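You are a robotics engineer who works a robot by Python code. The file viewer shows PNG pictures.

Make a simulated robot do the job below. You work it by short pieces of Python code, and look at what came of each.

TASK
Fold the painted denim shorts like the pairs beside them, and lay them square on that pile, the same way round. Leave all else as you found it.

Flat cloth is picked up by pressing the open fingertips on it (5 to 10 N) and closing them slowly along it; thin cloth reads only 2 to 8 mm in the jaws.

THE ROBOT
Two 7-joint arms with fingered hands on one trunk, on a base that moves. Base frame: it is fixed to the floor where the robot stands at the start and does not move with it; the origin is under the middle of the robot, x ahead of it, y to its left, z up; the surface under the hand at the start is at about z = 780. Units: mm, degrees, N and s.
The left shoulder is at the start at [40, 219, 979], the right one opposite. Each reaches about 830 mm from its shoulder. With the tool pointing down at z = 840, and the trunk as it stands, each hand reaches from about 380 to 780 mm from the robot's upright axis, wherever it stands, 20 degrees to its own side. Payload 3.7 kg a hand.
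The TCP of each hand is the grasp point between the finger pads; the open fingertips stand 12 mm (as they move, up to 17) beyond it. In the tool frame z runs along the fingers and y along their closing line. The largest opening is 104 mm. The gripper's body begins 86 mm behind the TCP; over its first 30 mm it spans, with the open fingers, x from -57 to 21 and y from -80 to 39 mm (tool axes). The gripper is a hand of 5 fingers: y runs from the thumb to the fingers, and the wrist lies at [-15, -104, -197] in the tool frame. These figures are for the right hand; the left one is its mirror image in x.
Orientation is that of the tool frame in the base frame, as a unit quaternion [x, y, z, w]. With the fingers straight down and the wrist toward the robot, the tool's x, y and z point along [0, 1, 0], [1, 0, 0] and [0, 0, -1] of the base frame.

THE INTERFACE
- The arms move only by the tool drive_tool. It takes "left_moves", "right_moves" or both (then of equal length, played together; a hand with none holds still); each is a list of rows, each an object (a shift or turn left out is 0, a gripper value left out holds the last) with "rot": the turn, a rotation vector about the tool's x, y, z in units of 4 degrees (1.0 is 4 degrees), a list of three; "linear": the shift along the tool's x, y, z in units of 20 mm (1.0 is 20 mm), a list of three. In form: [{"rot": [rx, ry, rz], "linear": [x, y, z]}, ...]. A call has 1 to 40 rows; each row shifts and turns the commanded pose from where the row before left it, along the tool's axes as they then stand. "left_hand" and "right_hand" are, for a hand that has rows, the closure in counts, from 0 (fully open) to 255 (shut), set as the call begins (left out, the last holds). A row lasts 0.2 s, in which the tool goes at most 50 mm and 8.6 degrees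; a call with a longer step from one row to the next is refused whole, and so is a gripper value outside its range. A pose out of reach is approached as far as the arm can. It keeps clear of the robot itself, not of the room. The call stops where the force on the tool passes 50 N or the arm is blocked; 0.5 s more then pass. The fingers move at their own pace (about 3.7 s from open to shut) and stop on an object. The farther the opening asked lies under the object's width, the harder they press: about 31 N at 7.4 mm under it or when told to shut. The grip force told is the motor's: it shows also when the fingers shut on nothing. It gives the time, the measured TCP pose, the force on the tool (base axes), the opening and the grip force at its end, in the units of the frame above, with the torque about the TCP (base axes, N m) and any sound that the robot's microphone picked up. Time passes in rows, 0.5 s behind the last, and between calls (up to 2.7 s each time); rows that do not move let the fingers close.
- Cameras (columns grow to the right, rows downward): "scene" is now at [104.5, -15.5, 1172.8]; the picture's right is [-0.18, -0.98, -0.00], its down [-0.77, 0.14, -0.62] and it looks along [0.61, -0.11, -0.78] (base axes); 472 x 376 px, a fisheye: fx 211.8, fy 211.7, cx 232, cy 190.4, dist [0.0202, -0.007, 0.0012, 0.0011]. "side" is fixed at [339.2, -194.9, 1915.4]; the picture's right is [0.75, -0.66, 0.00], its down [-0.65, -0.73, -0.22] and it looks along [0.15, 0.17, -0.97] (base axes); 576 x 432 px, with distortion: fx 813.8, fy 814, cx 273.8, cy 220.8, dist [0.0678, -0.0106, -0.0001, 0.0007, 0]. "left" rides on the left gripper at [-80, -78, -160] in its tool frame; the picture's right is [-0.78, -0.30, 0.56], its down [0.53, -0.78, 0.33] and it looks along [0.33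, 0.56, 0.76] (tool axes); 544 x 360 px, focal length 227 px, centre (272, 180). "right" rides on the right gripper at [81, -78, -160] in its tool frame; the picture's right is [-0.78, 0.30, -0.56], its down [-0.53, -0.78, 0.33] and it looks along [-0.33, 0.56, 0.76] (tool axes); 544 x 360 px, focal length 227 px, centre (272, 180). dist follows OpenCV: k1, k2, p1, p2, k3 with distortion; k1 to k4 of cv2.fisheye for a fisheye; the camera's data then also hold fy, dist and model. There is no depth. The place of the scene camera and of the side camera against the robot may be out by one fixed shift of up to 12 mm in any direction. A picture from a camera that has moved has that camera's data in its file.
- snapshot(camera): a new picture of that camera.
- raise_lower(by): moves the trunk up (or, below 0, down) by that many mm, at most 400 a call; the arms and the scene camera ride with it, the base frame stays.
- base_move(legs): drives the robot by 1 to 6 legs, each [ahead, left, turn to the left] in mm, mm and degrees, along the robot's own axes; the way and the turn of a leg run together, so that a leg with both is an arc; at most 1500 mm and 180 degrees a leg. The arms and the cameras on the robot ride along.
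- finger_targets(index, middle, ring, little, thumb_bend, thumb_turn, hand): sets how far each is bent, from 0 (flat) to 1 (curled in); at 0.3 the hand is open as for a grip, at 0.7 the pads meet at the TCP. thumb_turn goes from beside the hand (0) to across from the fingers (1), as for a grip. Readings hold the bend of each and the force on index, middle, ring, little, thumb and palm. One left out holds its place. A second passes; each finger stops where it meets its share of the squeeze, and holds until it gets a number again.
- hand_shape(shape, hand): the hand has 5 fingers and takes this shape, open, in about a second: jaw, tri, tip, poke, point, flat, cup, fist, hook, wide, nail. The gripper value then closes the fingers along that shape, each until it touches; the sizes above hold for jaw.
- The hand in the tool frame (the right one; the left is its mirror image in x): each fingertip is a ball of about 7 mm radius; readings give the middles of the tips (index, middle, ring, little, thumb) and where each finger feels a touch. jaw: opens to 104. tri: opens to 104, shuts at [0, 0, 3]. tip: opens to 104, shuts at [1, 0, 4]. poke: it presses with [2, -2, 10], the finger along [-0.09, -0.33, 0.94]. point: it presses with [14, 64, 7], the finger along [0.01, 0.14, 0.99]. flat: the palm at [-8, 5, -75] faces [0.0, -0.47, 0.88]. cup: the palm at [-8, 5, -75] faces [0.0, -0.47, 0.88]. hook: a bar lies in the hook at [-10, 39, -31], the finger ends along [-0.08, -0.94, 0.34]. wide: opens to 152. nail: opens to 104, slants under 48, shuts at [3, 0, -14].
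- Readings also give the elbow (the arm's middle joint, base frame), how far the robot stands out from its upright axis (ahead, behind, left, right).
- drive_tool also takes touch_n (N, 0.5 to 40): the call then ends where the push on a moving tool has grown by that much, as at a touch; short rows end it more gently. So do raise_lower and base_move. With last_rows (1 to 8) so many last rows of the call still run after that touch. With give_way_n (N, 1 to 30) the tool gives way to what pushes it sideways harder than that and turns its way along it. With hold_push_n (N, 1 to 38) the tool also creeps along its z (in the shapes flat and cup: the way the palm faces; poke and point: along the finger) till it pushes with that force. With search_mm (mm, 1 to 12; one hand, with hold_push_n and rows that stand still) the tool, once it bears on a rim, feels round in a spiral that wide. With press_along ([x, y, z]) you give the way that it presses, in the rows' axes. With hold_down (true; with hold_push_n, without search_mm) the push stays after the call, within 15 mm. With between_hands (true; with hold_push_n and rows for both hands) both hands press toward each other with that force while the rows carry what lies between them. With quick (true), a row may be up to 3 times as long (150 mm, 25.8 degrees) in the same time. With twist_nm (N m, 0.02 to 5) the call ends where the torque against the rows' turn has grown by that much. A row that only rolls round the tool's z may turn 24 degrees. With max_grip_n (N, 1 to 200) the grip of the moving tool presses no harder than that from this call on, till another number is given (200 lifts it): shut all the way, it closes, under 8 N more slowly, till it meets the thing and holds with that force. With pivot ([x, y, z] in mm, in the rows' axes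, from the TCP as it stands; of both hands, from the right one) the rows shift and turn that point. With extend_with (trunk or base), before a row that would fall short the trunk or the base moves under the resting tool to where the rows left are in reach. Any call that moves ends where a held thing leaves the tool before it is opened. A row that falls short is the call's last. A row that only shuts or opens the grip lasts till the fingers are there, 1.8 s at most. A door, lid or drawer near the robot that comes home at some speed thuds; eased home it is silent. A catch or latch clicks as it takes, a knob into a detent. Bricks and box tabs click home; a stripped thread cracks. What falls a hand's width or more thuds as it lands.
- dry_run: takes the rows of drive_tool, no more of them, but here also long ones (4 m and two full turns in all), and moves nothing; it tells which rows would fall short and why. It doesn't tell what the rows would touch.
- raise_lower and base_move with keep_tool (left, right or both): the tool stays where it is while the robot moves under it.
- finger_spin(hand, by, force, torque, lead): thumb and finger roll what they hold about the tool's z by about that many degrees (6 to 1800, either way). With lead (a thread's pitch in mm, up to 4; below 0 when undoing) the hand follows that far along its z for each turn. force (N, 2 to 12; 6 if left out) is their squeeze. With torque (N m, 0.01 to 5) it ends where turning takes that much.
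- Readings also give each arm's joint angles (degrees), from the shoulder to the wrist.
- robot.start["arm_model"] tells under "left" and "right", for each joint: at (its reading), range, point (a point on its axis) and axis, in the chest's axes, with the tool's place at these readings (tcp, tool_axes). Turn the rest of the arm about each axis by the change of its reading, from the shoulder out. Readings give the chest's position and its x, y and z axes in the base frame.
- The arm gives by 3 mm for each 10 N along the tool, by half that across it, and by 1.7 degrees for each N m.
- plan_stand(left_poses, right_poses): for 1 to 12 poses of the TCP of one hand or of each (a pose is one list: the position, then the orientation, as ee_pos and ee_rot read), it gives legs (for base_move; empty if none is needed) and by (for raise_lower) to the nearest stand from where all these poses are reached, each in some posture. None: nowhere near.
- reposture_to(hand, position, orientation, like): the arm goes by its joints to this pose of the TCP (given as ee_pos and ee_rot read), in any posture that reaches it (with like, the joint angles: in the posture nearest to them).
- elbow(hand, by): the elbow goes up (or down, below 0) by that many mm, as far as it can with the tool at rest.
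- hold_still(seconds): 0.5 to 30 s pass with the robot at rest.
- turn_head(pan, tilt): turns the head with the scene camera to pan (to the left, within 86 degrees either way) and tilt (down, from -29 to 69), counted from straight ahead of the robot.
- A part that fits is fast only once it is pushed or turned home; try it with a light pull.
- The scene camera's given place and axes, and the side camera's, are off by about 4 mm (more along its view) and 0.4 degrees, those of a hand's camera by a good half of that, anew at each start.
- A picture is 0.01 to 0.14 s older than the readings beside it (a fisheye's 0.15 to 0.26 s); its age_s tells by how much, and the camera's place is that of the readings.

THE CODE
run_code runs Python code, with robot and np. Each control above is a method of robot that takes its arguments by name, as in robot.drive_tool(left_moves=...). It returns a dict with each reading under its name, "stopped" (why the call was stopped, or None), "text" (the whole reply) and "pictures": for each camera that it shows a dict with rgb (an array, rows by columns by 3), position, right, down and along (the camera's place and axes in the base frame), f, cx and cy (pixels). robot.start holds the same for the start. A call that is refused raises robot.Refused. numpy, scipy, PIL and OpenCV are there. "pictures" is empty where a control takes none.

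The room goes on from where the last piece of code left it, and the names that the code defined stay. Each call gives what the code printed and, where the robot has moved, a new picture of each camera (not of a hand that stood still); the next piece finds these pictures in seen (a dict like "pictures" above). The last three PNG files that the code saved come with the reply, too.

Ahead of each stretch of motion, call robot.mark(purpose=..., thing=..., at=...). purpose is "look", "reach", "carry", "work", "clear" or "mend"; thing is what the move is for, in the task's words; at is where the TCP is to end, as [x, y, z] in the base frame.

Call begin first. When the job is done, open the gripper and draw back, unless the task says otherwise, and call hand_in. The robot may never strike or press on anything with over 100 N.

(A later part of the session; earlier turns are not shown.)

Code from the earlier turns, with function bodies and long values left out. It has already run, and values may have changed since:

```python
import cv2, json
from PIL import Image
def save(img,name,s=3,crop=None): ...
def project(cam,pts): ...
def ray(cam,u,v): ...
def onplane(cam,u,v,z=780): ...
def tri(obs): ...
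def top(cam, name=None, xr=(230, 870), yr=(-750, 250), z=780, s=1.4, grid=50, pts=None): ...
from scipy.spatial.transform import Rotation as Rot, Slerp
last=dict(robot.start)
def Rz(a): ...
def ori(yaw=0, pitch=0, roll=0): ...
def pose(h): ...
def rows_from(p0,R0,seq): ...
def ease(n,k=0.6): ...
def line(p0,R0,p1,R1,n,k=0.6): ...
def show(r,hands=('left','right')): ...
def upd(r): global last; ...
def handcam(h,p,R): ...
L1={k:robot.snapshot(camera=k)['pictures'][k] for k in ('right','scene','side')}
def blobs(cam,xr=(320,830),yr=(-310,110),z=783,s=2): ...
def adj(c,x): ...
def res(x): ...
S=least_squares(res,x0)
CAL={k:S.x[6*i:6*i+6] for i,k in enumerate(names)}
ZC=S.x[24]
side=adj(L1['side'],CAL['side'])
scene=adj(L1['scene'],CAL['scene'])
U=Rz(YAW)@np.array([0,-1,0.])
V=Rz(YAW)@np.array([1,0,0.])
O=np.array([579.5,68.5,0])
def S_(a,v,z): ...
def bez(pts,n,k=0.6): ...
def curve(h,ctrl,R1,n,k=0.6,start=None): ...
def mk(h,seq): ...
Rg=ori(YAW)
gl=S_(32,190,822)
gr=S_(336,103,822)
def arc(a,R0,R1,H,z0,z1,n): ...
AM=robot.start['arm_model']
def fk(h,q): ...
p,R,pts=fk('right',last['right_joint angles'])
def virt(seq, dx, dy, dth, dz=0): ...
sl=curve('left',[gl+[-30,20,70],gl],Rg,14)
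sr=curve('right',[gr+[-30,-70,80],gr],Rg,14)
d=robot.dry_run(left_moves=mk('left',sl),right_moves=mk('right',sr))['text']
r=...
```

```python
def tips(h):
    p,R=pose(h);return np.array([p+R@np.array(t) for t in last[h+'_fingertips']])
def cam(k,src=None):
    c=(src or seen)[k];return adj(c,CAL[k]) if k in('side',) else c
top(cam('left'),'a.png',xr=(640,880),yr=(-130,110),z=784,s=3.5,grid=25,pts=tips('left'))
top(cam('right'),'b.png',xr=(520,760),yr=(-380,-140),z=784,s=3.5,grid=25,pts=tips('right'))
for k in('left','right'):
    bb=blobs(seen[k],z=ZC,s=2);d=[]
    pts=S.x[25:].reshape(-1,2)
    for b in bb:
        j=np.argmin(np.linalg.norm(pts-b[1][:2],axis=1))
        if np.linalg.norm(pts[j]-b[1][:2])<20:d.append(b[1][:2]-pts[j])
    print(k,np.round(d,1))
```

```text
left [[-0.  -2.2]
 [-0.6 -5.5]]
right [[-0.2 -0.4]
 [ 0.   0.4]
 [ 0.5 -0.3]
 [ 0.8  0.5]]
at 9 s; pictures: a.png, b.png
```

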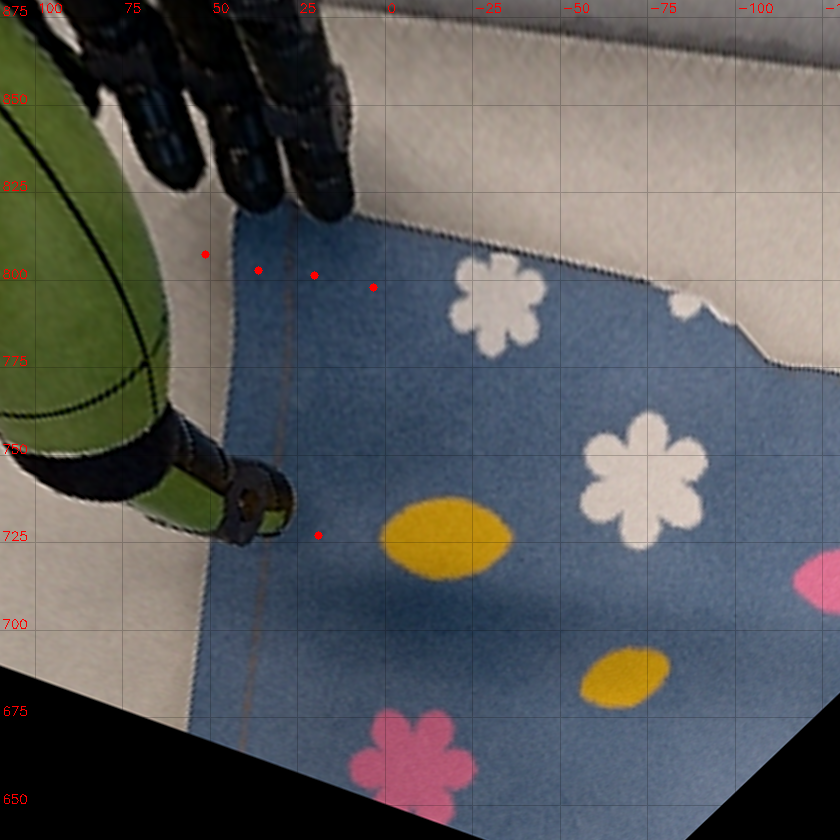

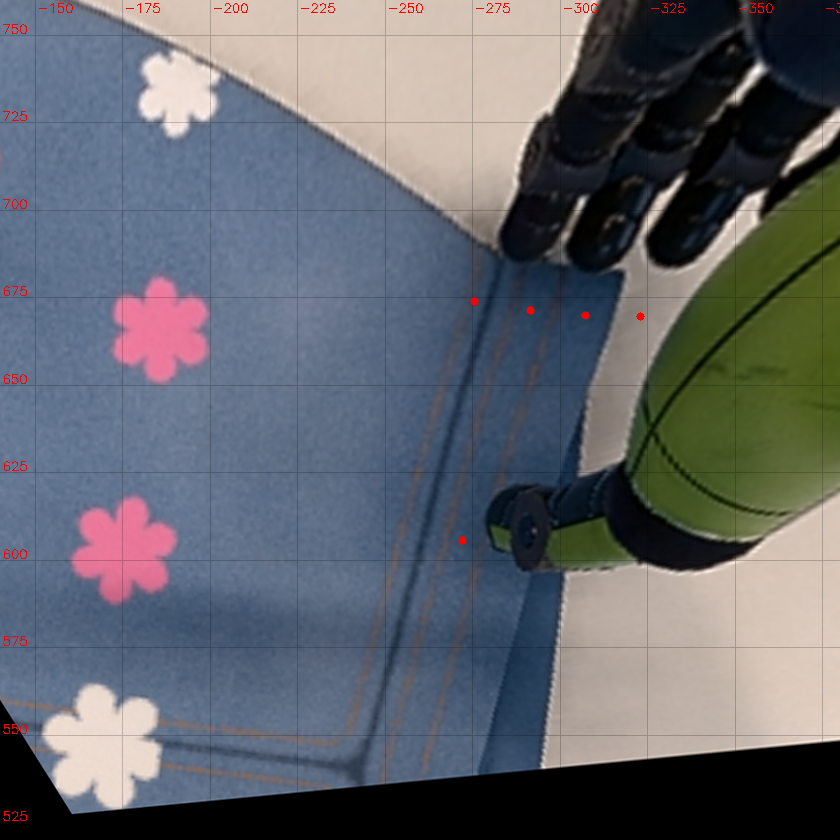

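```python
Z0={'rot':[0,0,0],'linear':[0,0,0]}
def row(x=0,y=0,z=0): return {'rot':[0,0,0],'linear':[x/20,y/20,z/20]}
robot.mark(purpose='reach',thing='far leg of the painted denim shorts (hem and waistband corners)',at=[764,13,795])
r=upd(robot.drive_tool(left_moves=[row(z=9),row(y=1,z=6)]+[Z0]*6,right_moves=[row(z=8),row(z=5)]+[Z0]*6,hold_push_n=7));show(r)
print(r['text'])
```

```text
t 10.6 stopped: None
left [764.6, 13.3, 797.6] y [ 0.99 -0.13  0.01] z [ 0.01  0.   -1.  ] F [0.7, 0.5, 7.5] open 56.8 grip 0.0 ff [0.1, 0.0, 0.0, 0.0, 0.0, 0.0] 
   j [86.8, 8.4, -73.6, 35.1, 58.2, -62.6, 28.2] elb [404.0, 182.1, 967.0]
right [639.6, -277.3, 794.2] y [ 0.99 -0.13  0.01] z [ 0.01 -0.   -1.  ] F [0.3, 0.1, 6.6] open 52.8 grip 0.1 ff [0.0, 0.0, 0.0, 0.0, 0.1, 0.1] 
   j [74.7, 30.6, -61.4, 77.6, 47.9, -77.9, 40.2] elb [287.1, -421.1, 914.1]
time: 10.6
left_ee_pos: [764.6, 13.3, 797.6]
left_ee_rot: [0.751, 0.66, 0.004, 0.003]
left_force: [0.7, 0.5, 7.5]
left_mean force: [0.41, 0.23, 3.63]
left_moment: [0.01, -0.13, -0.01]
left_opening: 56.8
left_finger_force: 0.0
left_shape: jaw
left_bend: [0.48, 0.48, 0.48, 0.48, 0.48, 1.0]
left_finger forces: [0.1, 0.0, 0.0, 0.0, 0.0, 0.0]
left_fingertips: [[-6.0, 34.9, 3.8], [11.1, 36.2, 4.1], [27.2, 35.5, 0.0], [42.9, 38.2, -11.8], [0.4, -37.6, 3.3]]
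left_joint angles: [86.8, 8.4, -73.6, 35.1, 58.2, -62.6, 28.2]
left_elbow: [404.0, 182.1, 967.0]
right_ee_pos: [639.6, -277.3, 794.2]
right_ee_rot: [0.75, 0.661, 0.002, 0.002]
right_force: [0.3, 0.1, 6.6]
right_mean force: [0.1, -0.16, 2.23]
right_moment: [-0.08, 0.0, -0.04]
right_opening: 52.8
right_finger_force: 0.1
right_shape: jaw
right_bend: [0.5, 0.5, 0.49, 0.49, 0.5, 1.0]
right_finger forces: [0.0, 0.0, 0.0, 0.0, 0.1, 0.1]
right_fingertips: [[5.2, 33.9, 3.8], [-10.3, 33.7, 3.5], [-26.8, 34.0, -0.5], [-42.3, 35.6, -12.0], [0.0, -34.3, 3.2]]
right_joint angles: [74.7, 30.6, -61.4, 77.6, 47.9, -77.9, 40.2]
right_elbow: [287.1, -421.1, 914.1]
left joints allow a turn about the tool's z of: [20.0, -30.0]
right joints allow a turn about the tool's z of: [90.0, -80.0]
trunk travel left (down, up): [-215.0, 257.0]
robot x, y, heading: [18.5, -18.3, -6.8]
stands out: [800.0, 430.0, 320.0, 440.0]
chest position: [20.8, -20.2, 978.4]
chest axes: [[0.9926, -0.1218, -0.0011], [0.1218, 0.9926, 0.0005], [0.001, -0.0006, 1.0]]
head pan, tilt: [-10.1, 51.3]
at 11 s; pictures: scene, right, left, side
```

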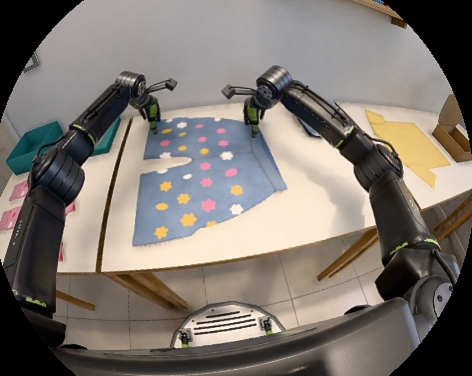

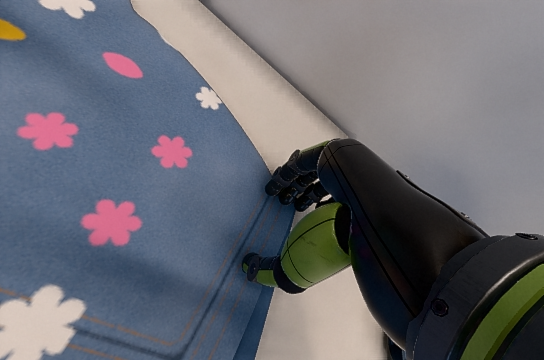

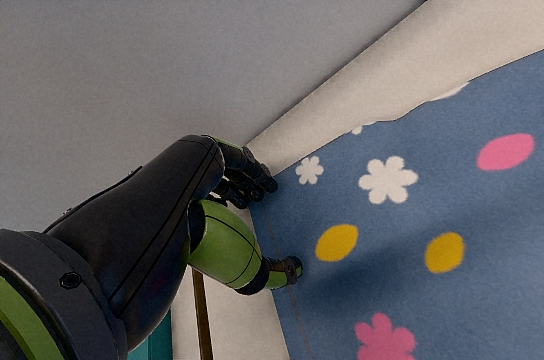

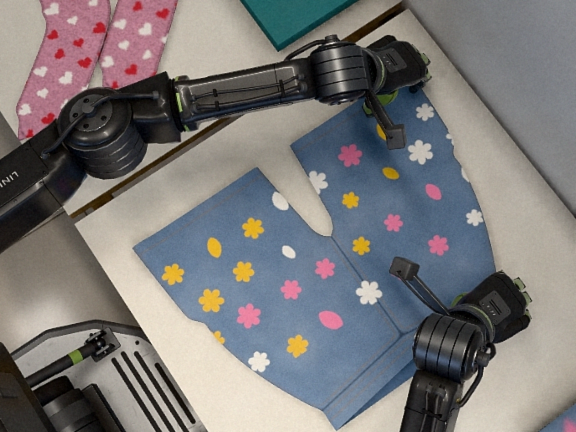

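```python
robot.mark(purpose='work',thing='pinch the far leg of the painted denim shorts',at=[740,16,797])
r=upd(robot.drive_tool(left_moves=[row(y=-2.6)]*9+[Z0]*4,right_moves=[row(y=-2.4)]*9+[Z0]*4,left_hand=255,right_hand=255,hold_push_n=7));show(r)
print(r['left_fingertips'],r['right_fingertips'])
sn=lambda k: robot.snapshot(camera=k)['pictures'][k]
save(sn('left')['rgb'],'a.png',4,(180,100,420,320));save(sn('right')['rgb'],'b.png',4,(130,100,370,320))
```

```text
t 13.7 stopped: None
left [740.6, 15.3, 797.8] y [ 0.99 -0.13  0.  ] z [ 0.   -0.01 -1.  ] F [-2.3, -1.0, 7.2] open 0.0 grip 30.7 ff [0.0, 0.0, 0.0, 0.0, 0.0, 0.0] 
   j [85.3, 14.6, -74.0, 49.0, 56.3, -66.8, 35.6] elb [402.0, 216.1, 958.9]
right [618.3, -272.7, 793.3] y [ 0.99 -0.12  0.  ] z [ 0.  0. -1.] F [0.1, 1.4, 5.5] open 0.0 grip 31.2 ff [0.0, 0.0, 0.1, 0.0, 0.0, 0.0] 
   j [73.2, 33.1, -61.0, 84.1, 47.7, -80.2, 43.2] elb [278.1, -432.0, 909.1]
[[-5.4, 3.9, 4.7], [11.0, 2.4, 3.4], [27.2, 0.2, 1.2], [41.5, 1.3, -13.6], [-0.8, -9.4, 4.6]] [[6.3, -1.1, 3.0], [-10.5, 0.1, 3.1], [-26.7, 0.4, -0.3], [-43.0, 1.6, -11.5], [1.0, -17.6, 2.2]]
at 14 s; pictures: scene, right, left, side, a.png, b.png
```

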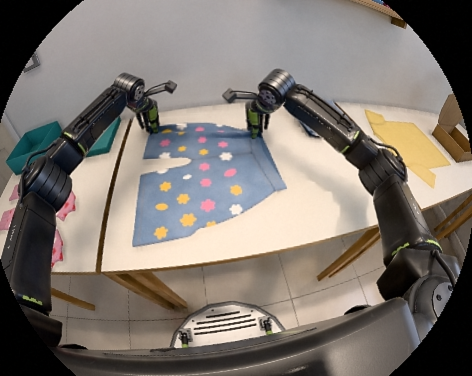

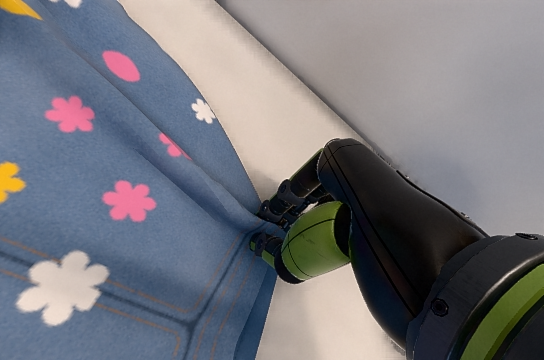

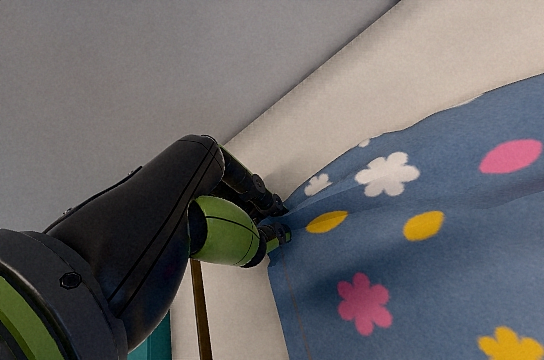

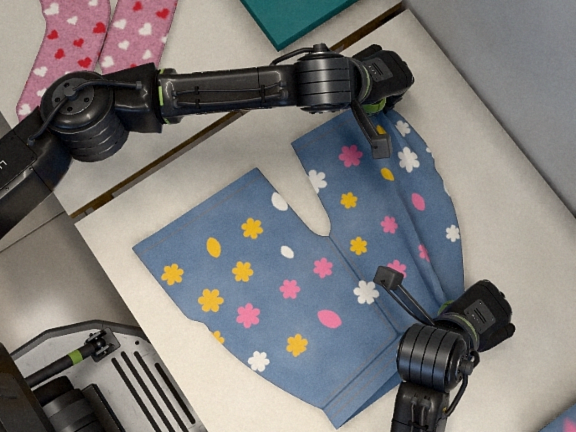

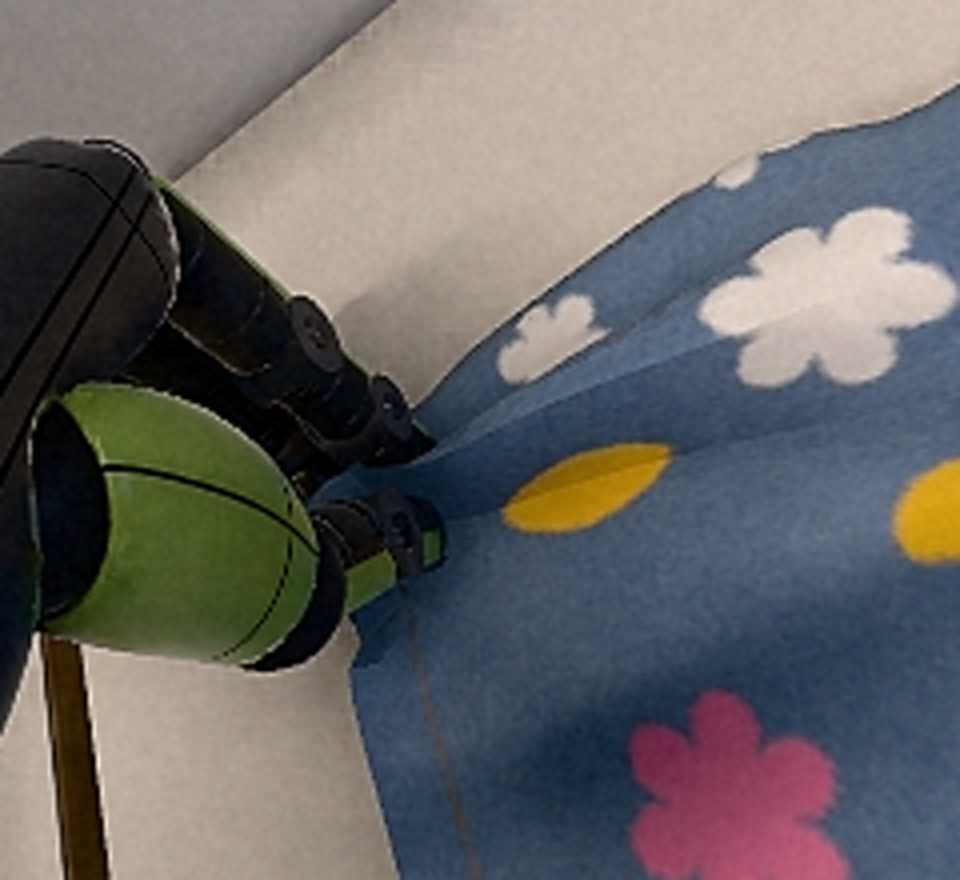

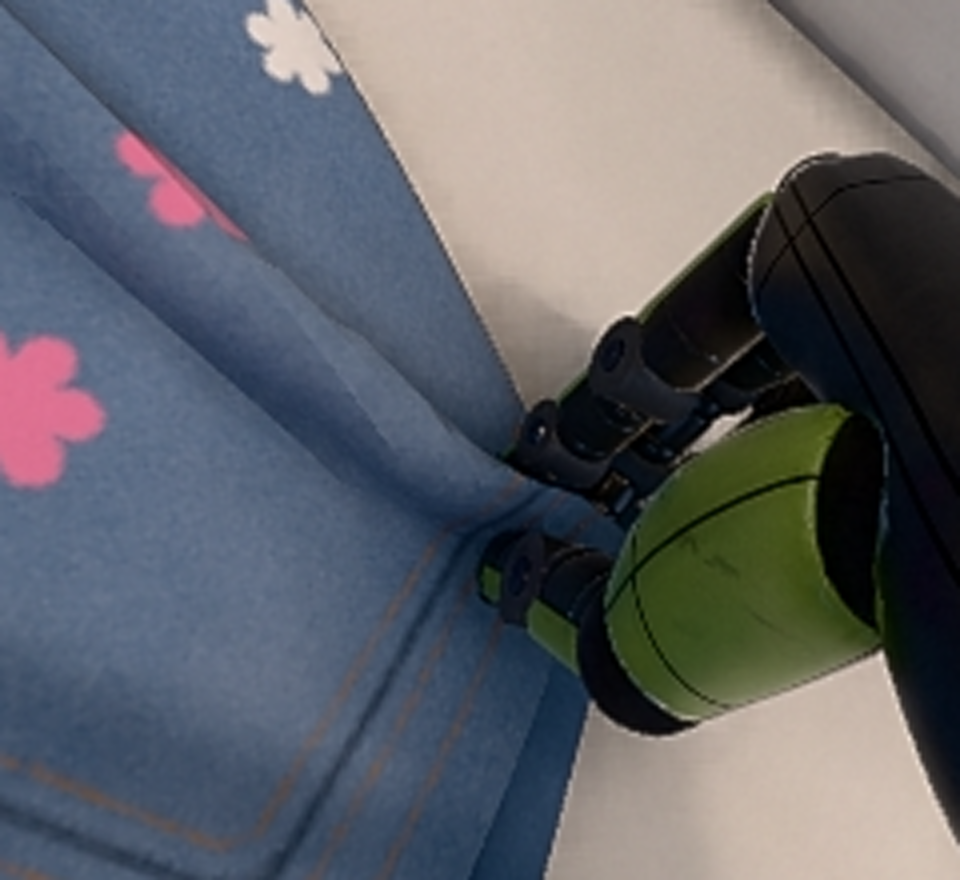

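```python
def av(p): p=np.asarray(p)-O; return np.array([p@U,p@V,p[2]])
def arcseg(a,v0,Rv,H,z0,th0,th1,n,k=0.5,R=None,dz=0):
    t=ease(n,k);th=np.radians(th0+(th1-th0)*t)
    return [(S_(a,v0+Rv*np.cos(q),z0+H*np.sin(q)+dz*s),Rg if R is None else R) for q,s in zip(th,t)]
print(av(pose('left')[0]),av(pose('right')[0]))
sl=arcseg(32,0,166,152,798,0,88,11);sr=arcseg(334,8,73,68,794,0,88,11)
robot.mark(purpose='work',thing='fold the far leg of the painted denim shorts onto the near leg',at=[float(x) for x in S_(32,-150,812).round()])
r=upd(robot.drive_tool(left_moves=mk('left',sl),right_moves=mk('right',sr)));show(r)
save(sn('side')['rgb'],'a.png',2);save(sn('scene')['rgb'],'b.png',5,(100,50,330,270))
```

```text
[ 32.87986119 166.44027376 797.8       ] [333.78791991  80.67530305 793.3       ]
t 17.3 stopped: None
left [581.8, 36.0, 945.7] y [ 0.99 -0.13 -0.  ] z [-0.  0. -1.] F [0.0, -0.9, -0.6] open 0.0 grip 30.5 ff [0.1, 0.0, 0.0, 0.1, 0.0, 0.0] 
   j [96.3, 31.5, -67.0, 94.0, 64.5, -97.0, 55.4] elb [380.1, 308.0, 1015.1]
right [548.7, -266.6, 857.9] y [ 0.99 -0.12 -0.01] z [-0.01 -0.   -1.  ] F [0.0, 1.4, 0.0] open 0.0 grip 31.0 ff [0.1, 0.1, 0.0, 0.0, 0.0, 0.0] 
   j [76.7, 39.1, -56.2, 101.2, 53.4, -94.3, 49.2] elb [260.1, -458.0, 929.0]
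at 18 s; pictures: scene, right, left, side, a.png, b.png
```

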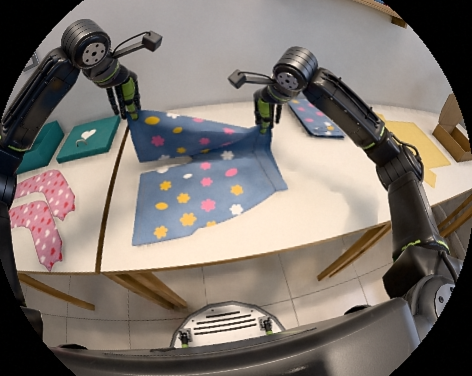

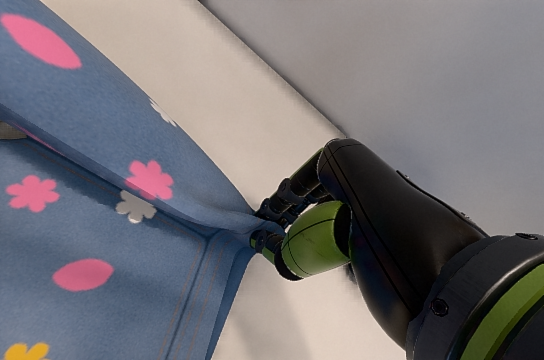

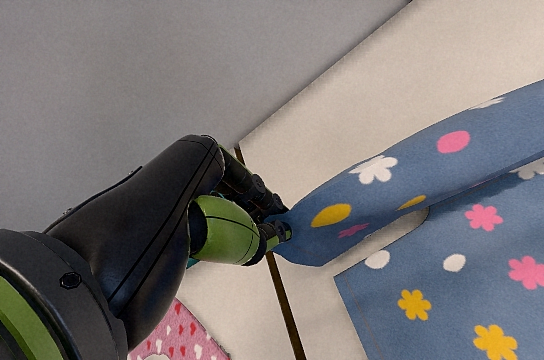

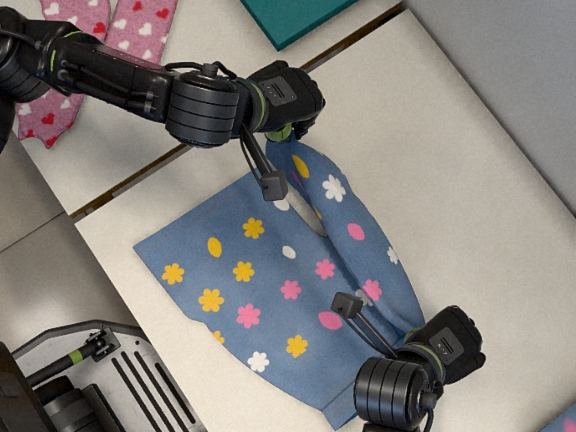

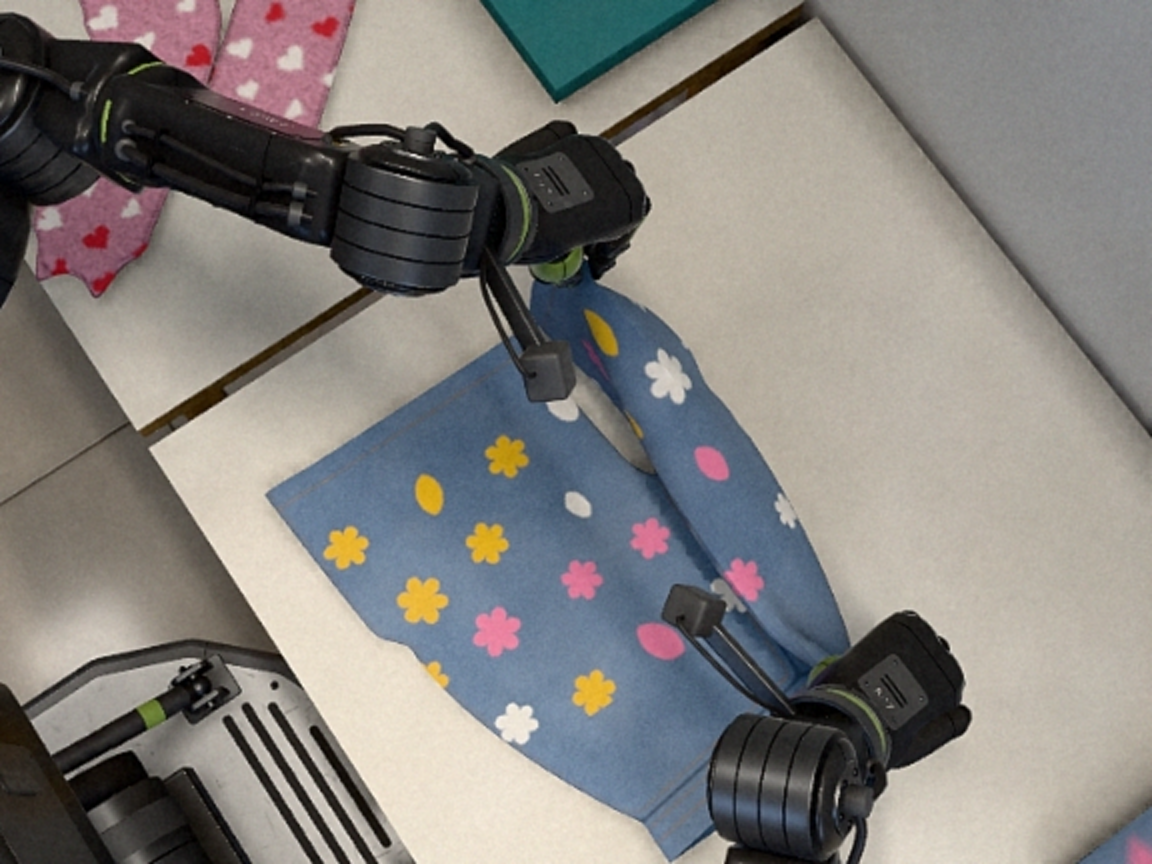

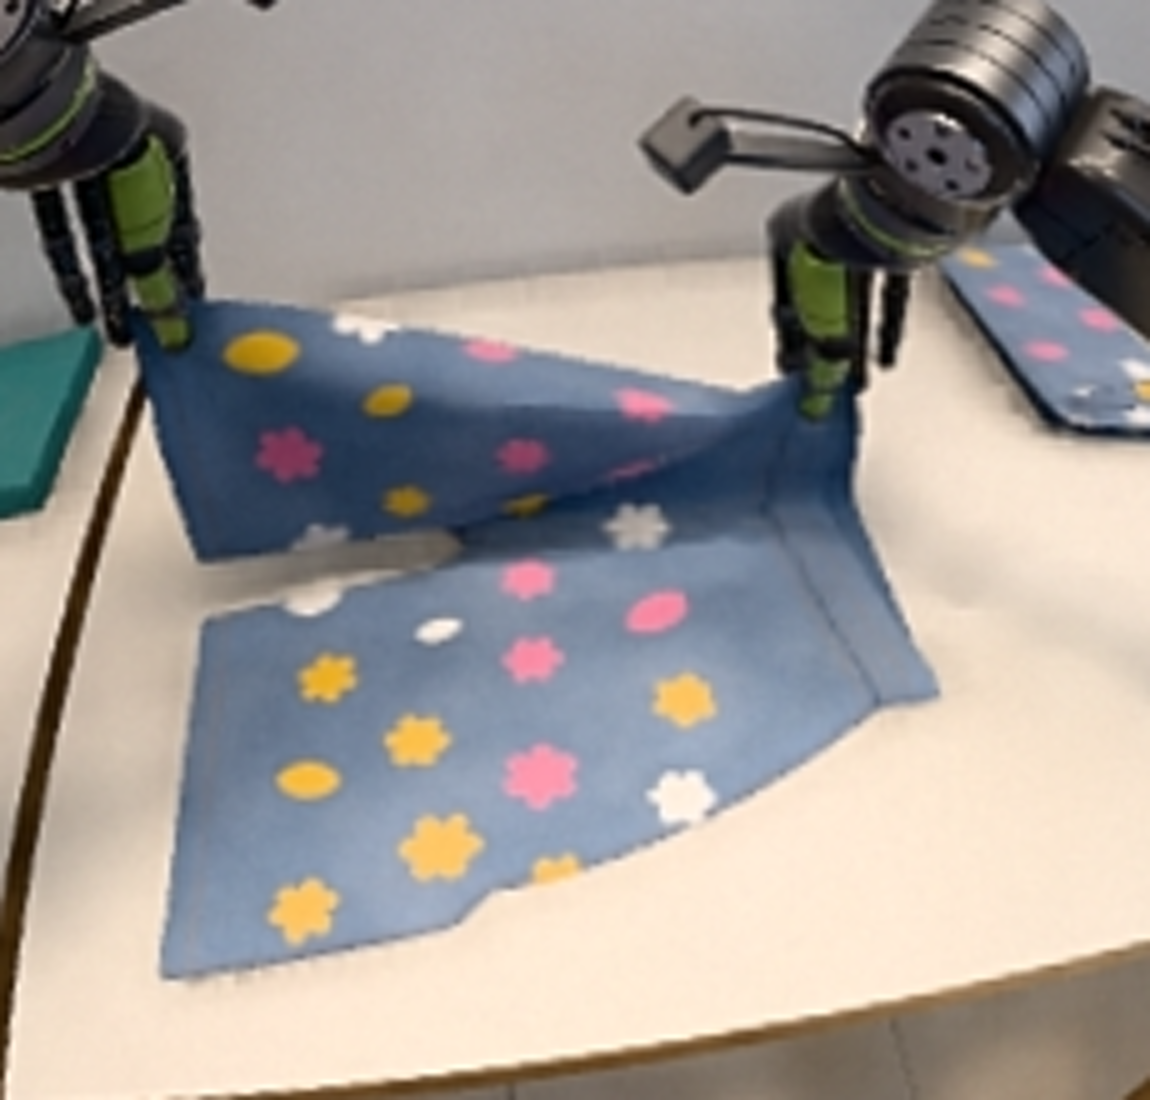

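```python
def arc2(h,a,v1,z1,n,k=0.5):
    a0,v0,z0=av(pose(h)[0]);t=ease(n,k)
    return [(S_(a0+(a-a0)*s,v0+(v1-v0)*np.sin(s*np.pi/2),z1+(z0-z1)*np.cos(s*np.pi/2)),Rg) for s in t]
sl=arc2('left',32,-151,817,12);sr=arc2('right',334,-60,813,12)
r=upd(robot.drive_tool(left_moves=mk('left',sl),right_moves=mk('right',sr)));show(r)
def topS(c,name=None,ar=(-60,420),vr=(-300,80),z=788,s=2.5,grid=25,pts=None,polys=None):
    # top view in the shorts' frame: right=+a, up=+v
    H=int((vr[1]-vr[0])*s);W=int((ar[1]-ar[0])*s)
    vs=vr[1]-np.arange(H)/s;as_=ar[0]+np.arange(W)/s
    G=O+as_[None,:,None]*U+vs[:,None,None]*V+np.array([0,0,z])
    uv=np.nan_to_num(project(c,G.reshape(-1,3)),nan=-100).reshape(H,W,2).astype(np.float32)
    im=np.ascontiguousarray(cv2.remap(c['rgb'],uv[...,0],uv[...,1],cv2.INTER_CUBIC))
    px=lambda a,v:(int((a-ar[0])*s),int((vr[1]-v)*s))
    if grid:
        ov=im.copy();vv=range(int(np.ceil(vr[0]/grid))*grid,vr[1]+1,grid);aa=range(int(np.ceil(ar[0]/grid))*grid,ar[1]+1,grid)
        for v in vv: cv2.line(ov,px(ar[0],v),px(ar[1],v),(0,0,0),1)
        for a in aa: cv2.line(ov,px(a,vr[0]),px(a,vr[1]),(0,0,0),1)
        im=cv2.addWeighted(im,0.82,ov,0.18,0)
        for v in vv: cv2.putText(im,str(v),(2,px(0,v)[1]-2),0,0.42,(255,0,0),1)
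        for a in aa: cv2.putText(im,str(a),(px(a,0)[0]+2,12),0,0.42,(255,0,0),1)
    if pts is not None:
        for p in pts: cv2.circle(im,px(*av(p)[:2]),4,(255,0,0),-1)
    for pl in polys or []: cv2.polylines(im,[np.array([px(*q) for q in pl],np.int32)],True,(255,40,40),1)
    if name: Image.fromarray(im).save(name)
    return im
sside=lambda: adj(sn('side'),CAL['side'])
topS(sside(),'a.png');save(sn('scene')['rgb'],'b.png',5,(70,90,330,290))
```

```text
t 20.7 stopped: None
left [426.0, 55.2, 816.9] y [ 0.99 -0.12  0.  ] z [ 0.  0. -1.] F [-0.1, -0.8, 0.6] open 0.0 grip 31.1 ff [0.0, 0.0, 0.0, 0.0, 0.1, 0.0] 
   j [85.2, 44.5, -75.9, 136.6, 57.8, -99.1, 85.8] elb [348.9, 371.1, 963.0]
right [478.7, -255.8, 812.9] y [ 0.99 -0.12  0.  ] z [ 0. -0. -1.] F [-0.4, 1.2, 0.0] open 0.0 grip 30.7 ff [0.1, 0.1, 0.0, 0.1, 0.0, 0.1] 
   j [68.7, 46.8, -57.4, 119.8, 51.0, -94.6, 60.0] elb [221.9, -487.1, 904.9]
at 21 s; pictures: scene, right, left, side, a.png, b.png
```

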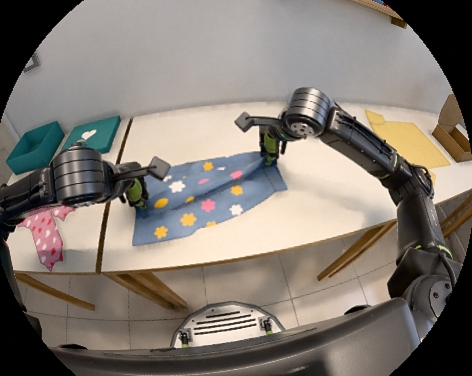

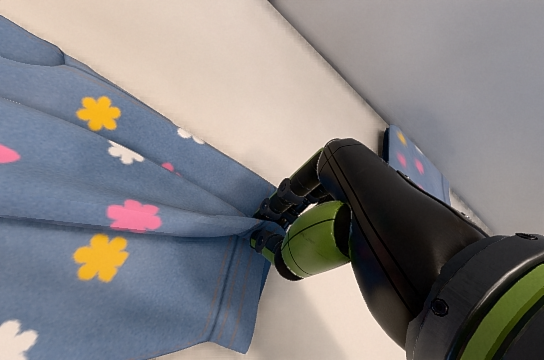

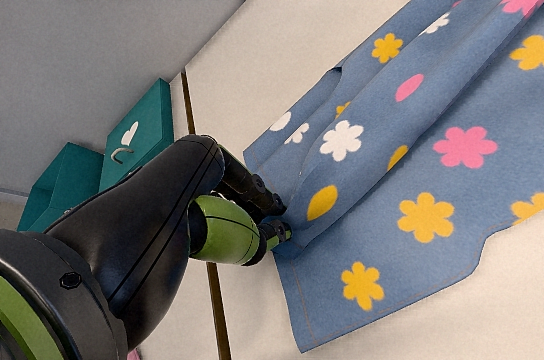

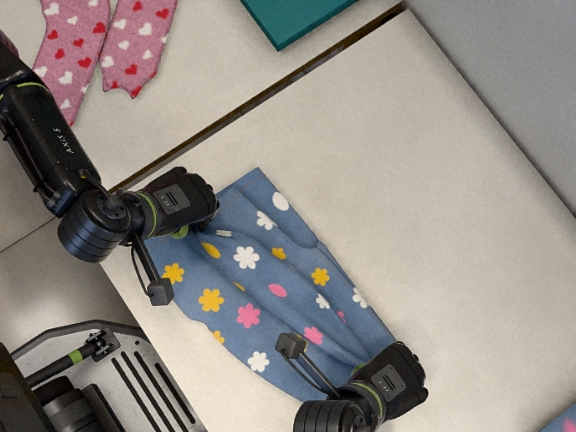

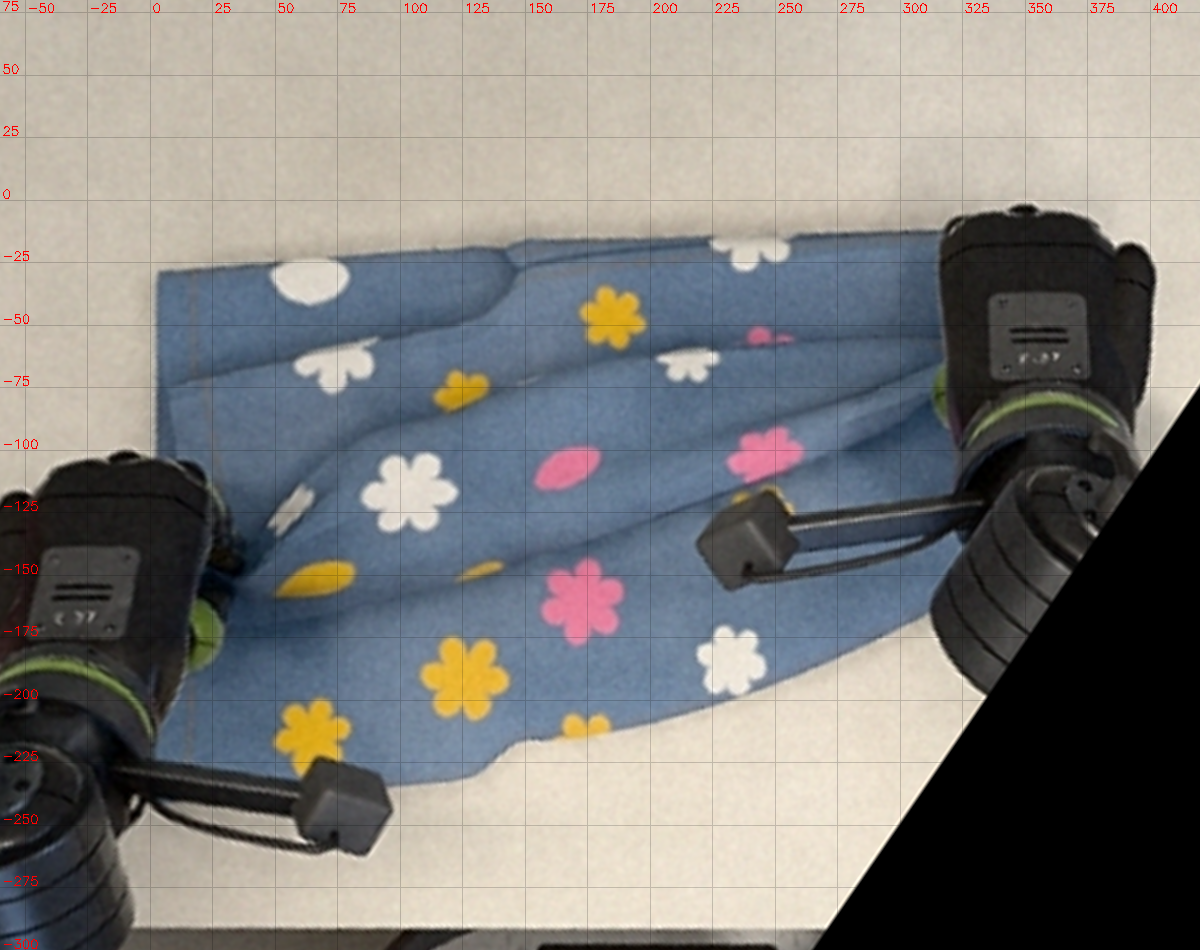

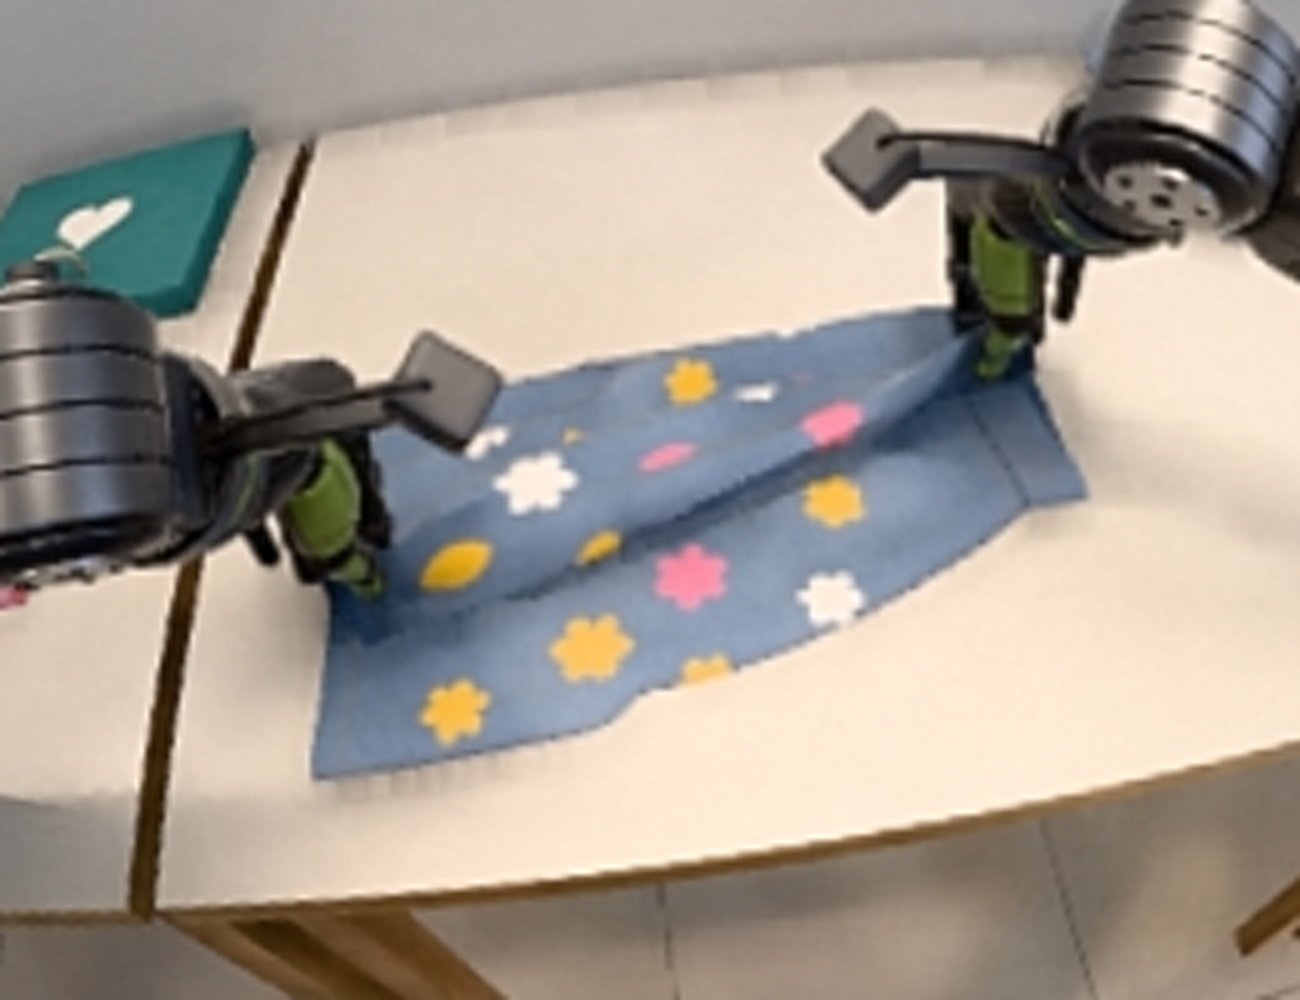

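```python
cr,cl,cs=sn('right'),sn('left'),sside()
def cen(c,u,v,rad=14):
    im=c['rgb'].astype(int);R,G,B=im[...,0],im[...,1],im[...,2]
    m=((R-B>50)|(R-G>45)|((R>170)&(G>160))).astype(np.uint8)
    n,lab,st,ce=cv2.connectedComponentsWithStats(m)
    l=lab[int(round(v)),int(round(u))]
    return tuple(ce[l]) if l and st[l,4]<4000 else (u,v)
for nm,o in [('yel top',[(cr,98,113),(cl,387,47),(cs,320,276)]),('white tail',[(cl,342,140),(cs,246,257)]),('pinkleaf',[(cl,408,87),(cs,278,290)]),('pink tail',[(cr,133,215),(cs,313,336)]),('yel bottom',[(cl,426,217),(cs,211,300)]),('yel bottom2',[(cl,362,286),(cs,173,273)])]:
    p,e=tri([(c,*cen(c,u,v)) for c,u,v in o]);print(nm,av(p).round(1),np.round(e,1))
save(cl['rgb'],'a.png',3,(180,0,544,360));save(cr['rgb'],'b.png',3,(0,0,360,360))
```

```text
yel top [187.3 -49.4 800.3] [0.2 1.3 1.5]
white tail [ 110.4 -119.8  819.1] [1.5 1.5]
pinkleaf [ 170.8 -109.9  814.2] [1.1 1.1]
pink tail [ 247.  -104.8  821.2] [0.5 0.5]
yel bottom [ 127.6 -192.6  793.5] [1.5 1.5]
yel bottom2 [  58.1 -213.7  752.9] [0.7 0.7]
at 21 s; pictures: a.png, b.png
```

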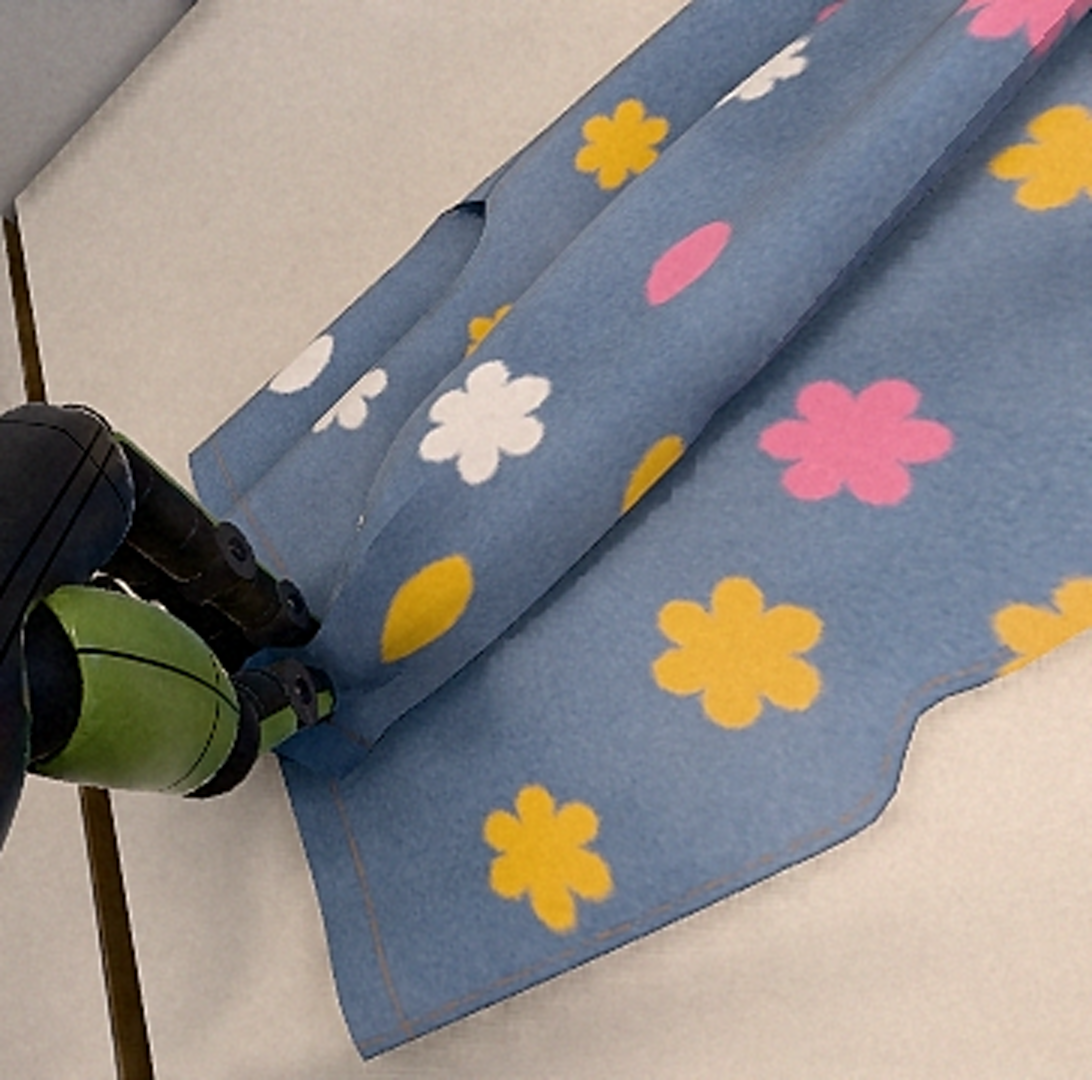

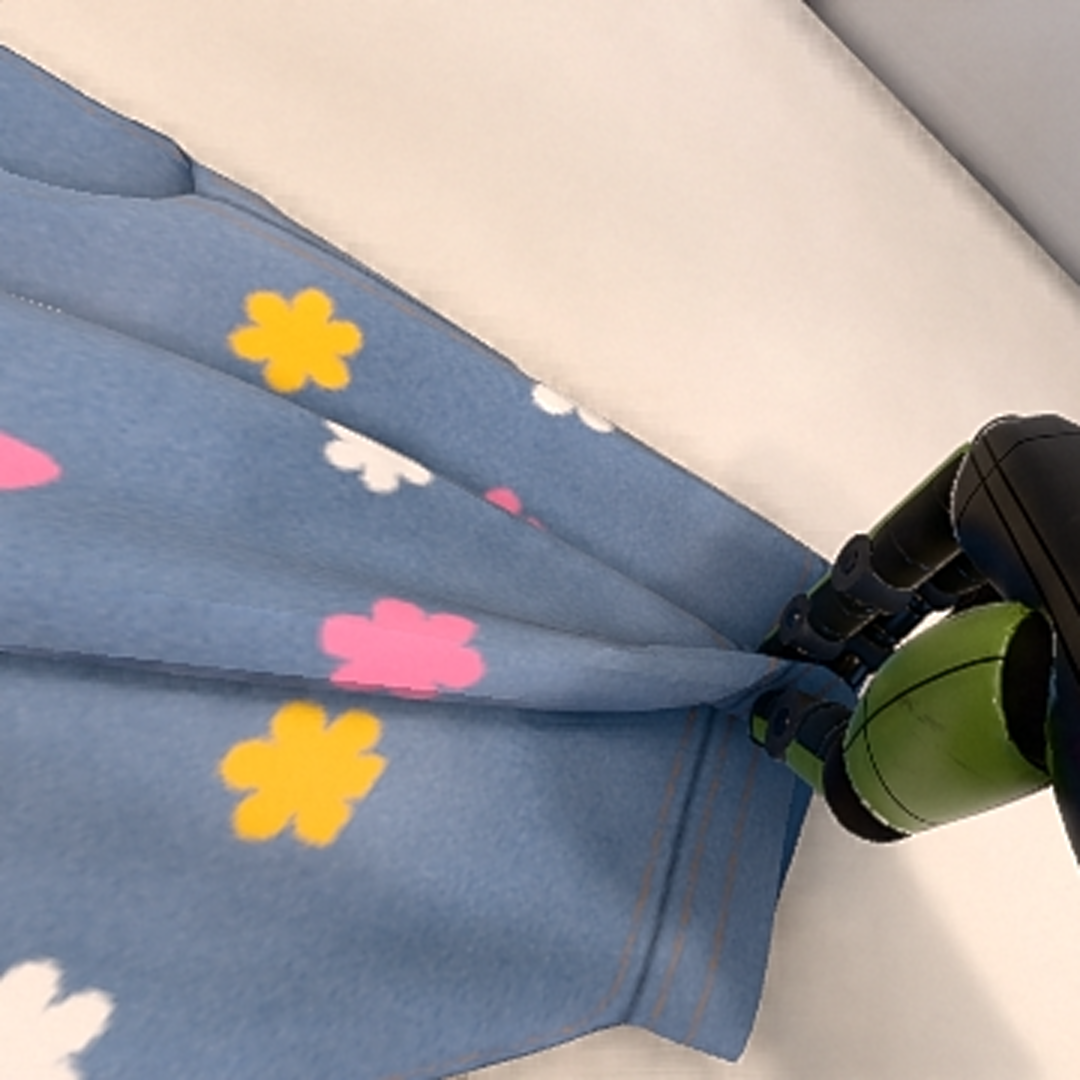

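```python
def seg(p0,p1,n,R=None,k=0.7): return [(np.asarray(p0)+(np.asarray(p1)-np.asarray(p0))*t,Rg if R is None else R) for t in ease(n,k)]
La,Ra=S_(31,6,958),S_(335,12,868)
Le,Re=S_(31,-142,812),S_(335,-51,808)
sl=seg(pose('left')[0],La,9)+seg(La,Le,13);sr=seg(pose('right')[0],Ra,9)+seg(Ra,Re,13)
robot.mark(purpose='mend',thing='far leg of the painted denim shorts, laid too far over',at=[float(x) for x in Le.round()])
r=upd(robot.drive_tool(left_moves=mk('left',sl),right_moves=mk('right',sr)));show(r)
topS(sside(),'a.png');cl,cr=sn('left'),sn('right');save(cl['rgb'],'b.png',3,(180,0,544,360));save(cr['rgb'],'c.png',3,(0,0,360,360))
```

```text
t 25.5 stopped: None
left [435.0, 55.3, 812.2] y [ 0.99 -0.12  0.  ] z [ 0.  0. -1.] F [0.8, -1.3, 0.4] open 0.0 grip 31.0 ff [0.1, 0.0, 0.1, 0.0, 0.0, 0.1] 
   j [85.1, 44.9, -77.1, 135.1, 56.8, -97.4, 84.7] elb [348.0, 371.9, 961.9]
right [487.9, -257.2, 807.3] y [ 0.99 -0.12  0.  ] z [ 0. -0. -1.] F [-0.1, 1.5, 0.1] open 0.0 grip 31.1 ff [0.0, 0.0, 0.1, 0.0, 0.1, 0.1] 
   j [68.0, 46.1, -57.4, 117.9, 50.0, -93.5, 58.8] elb [224.0, -484.0, 901.2]
at 25 s; pictures: scene, right, left, side, a.png, b.png, c.png
```

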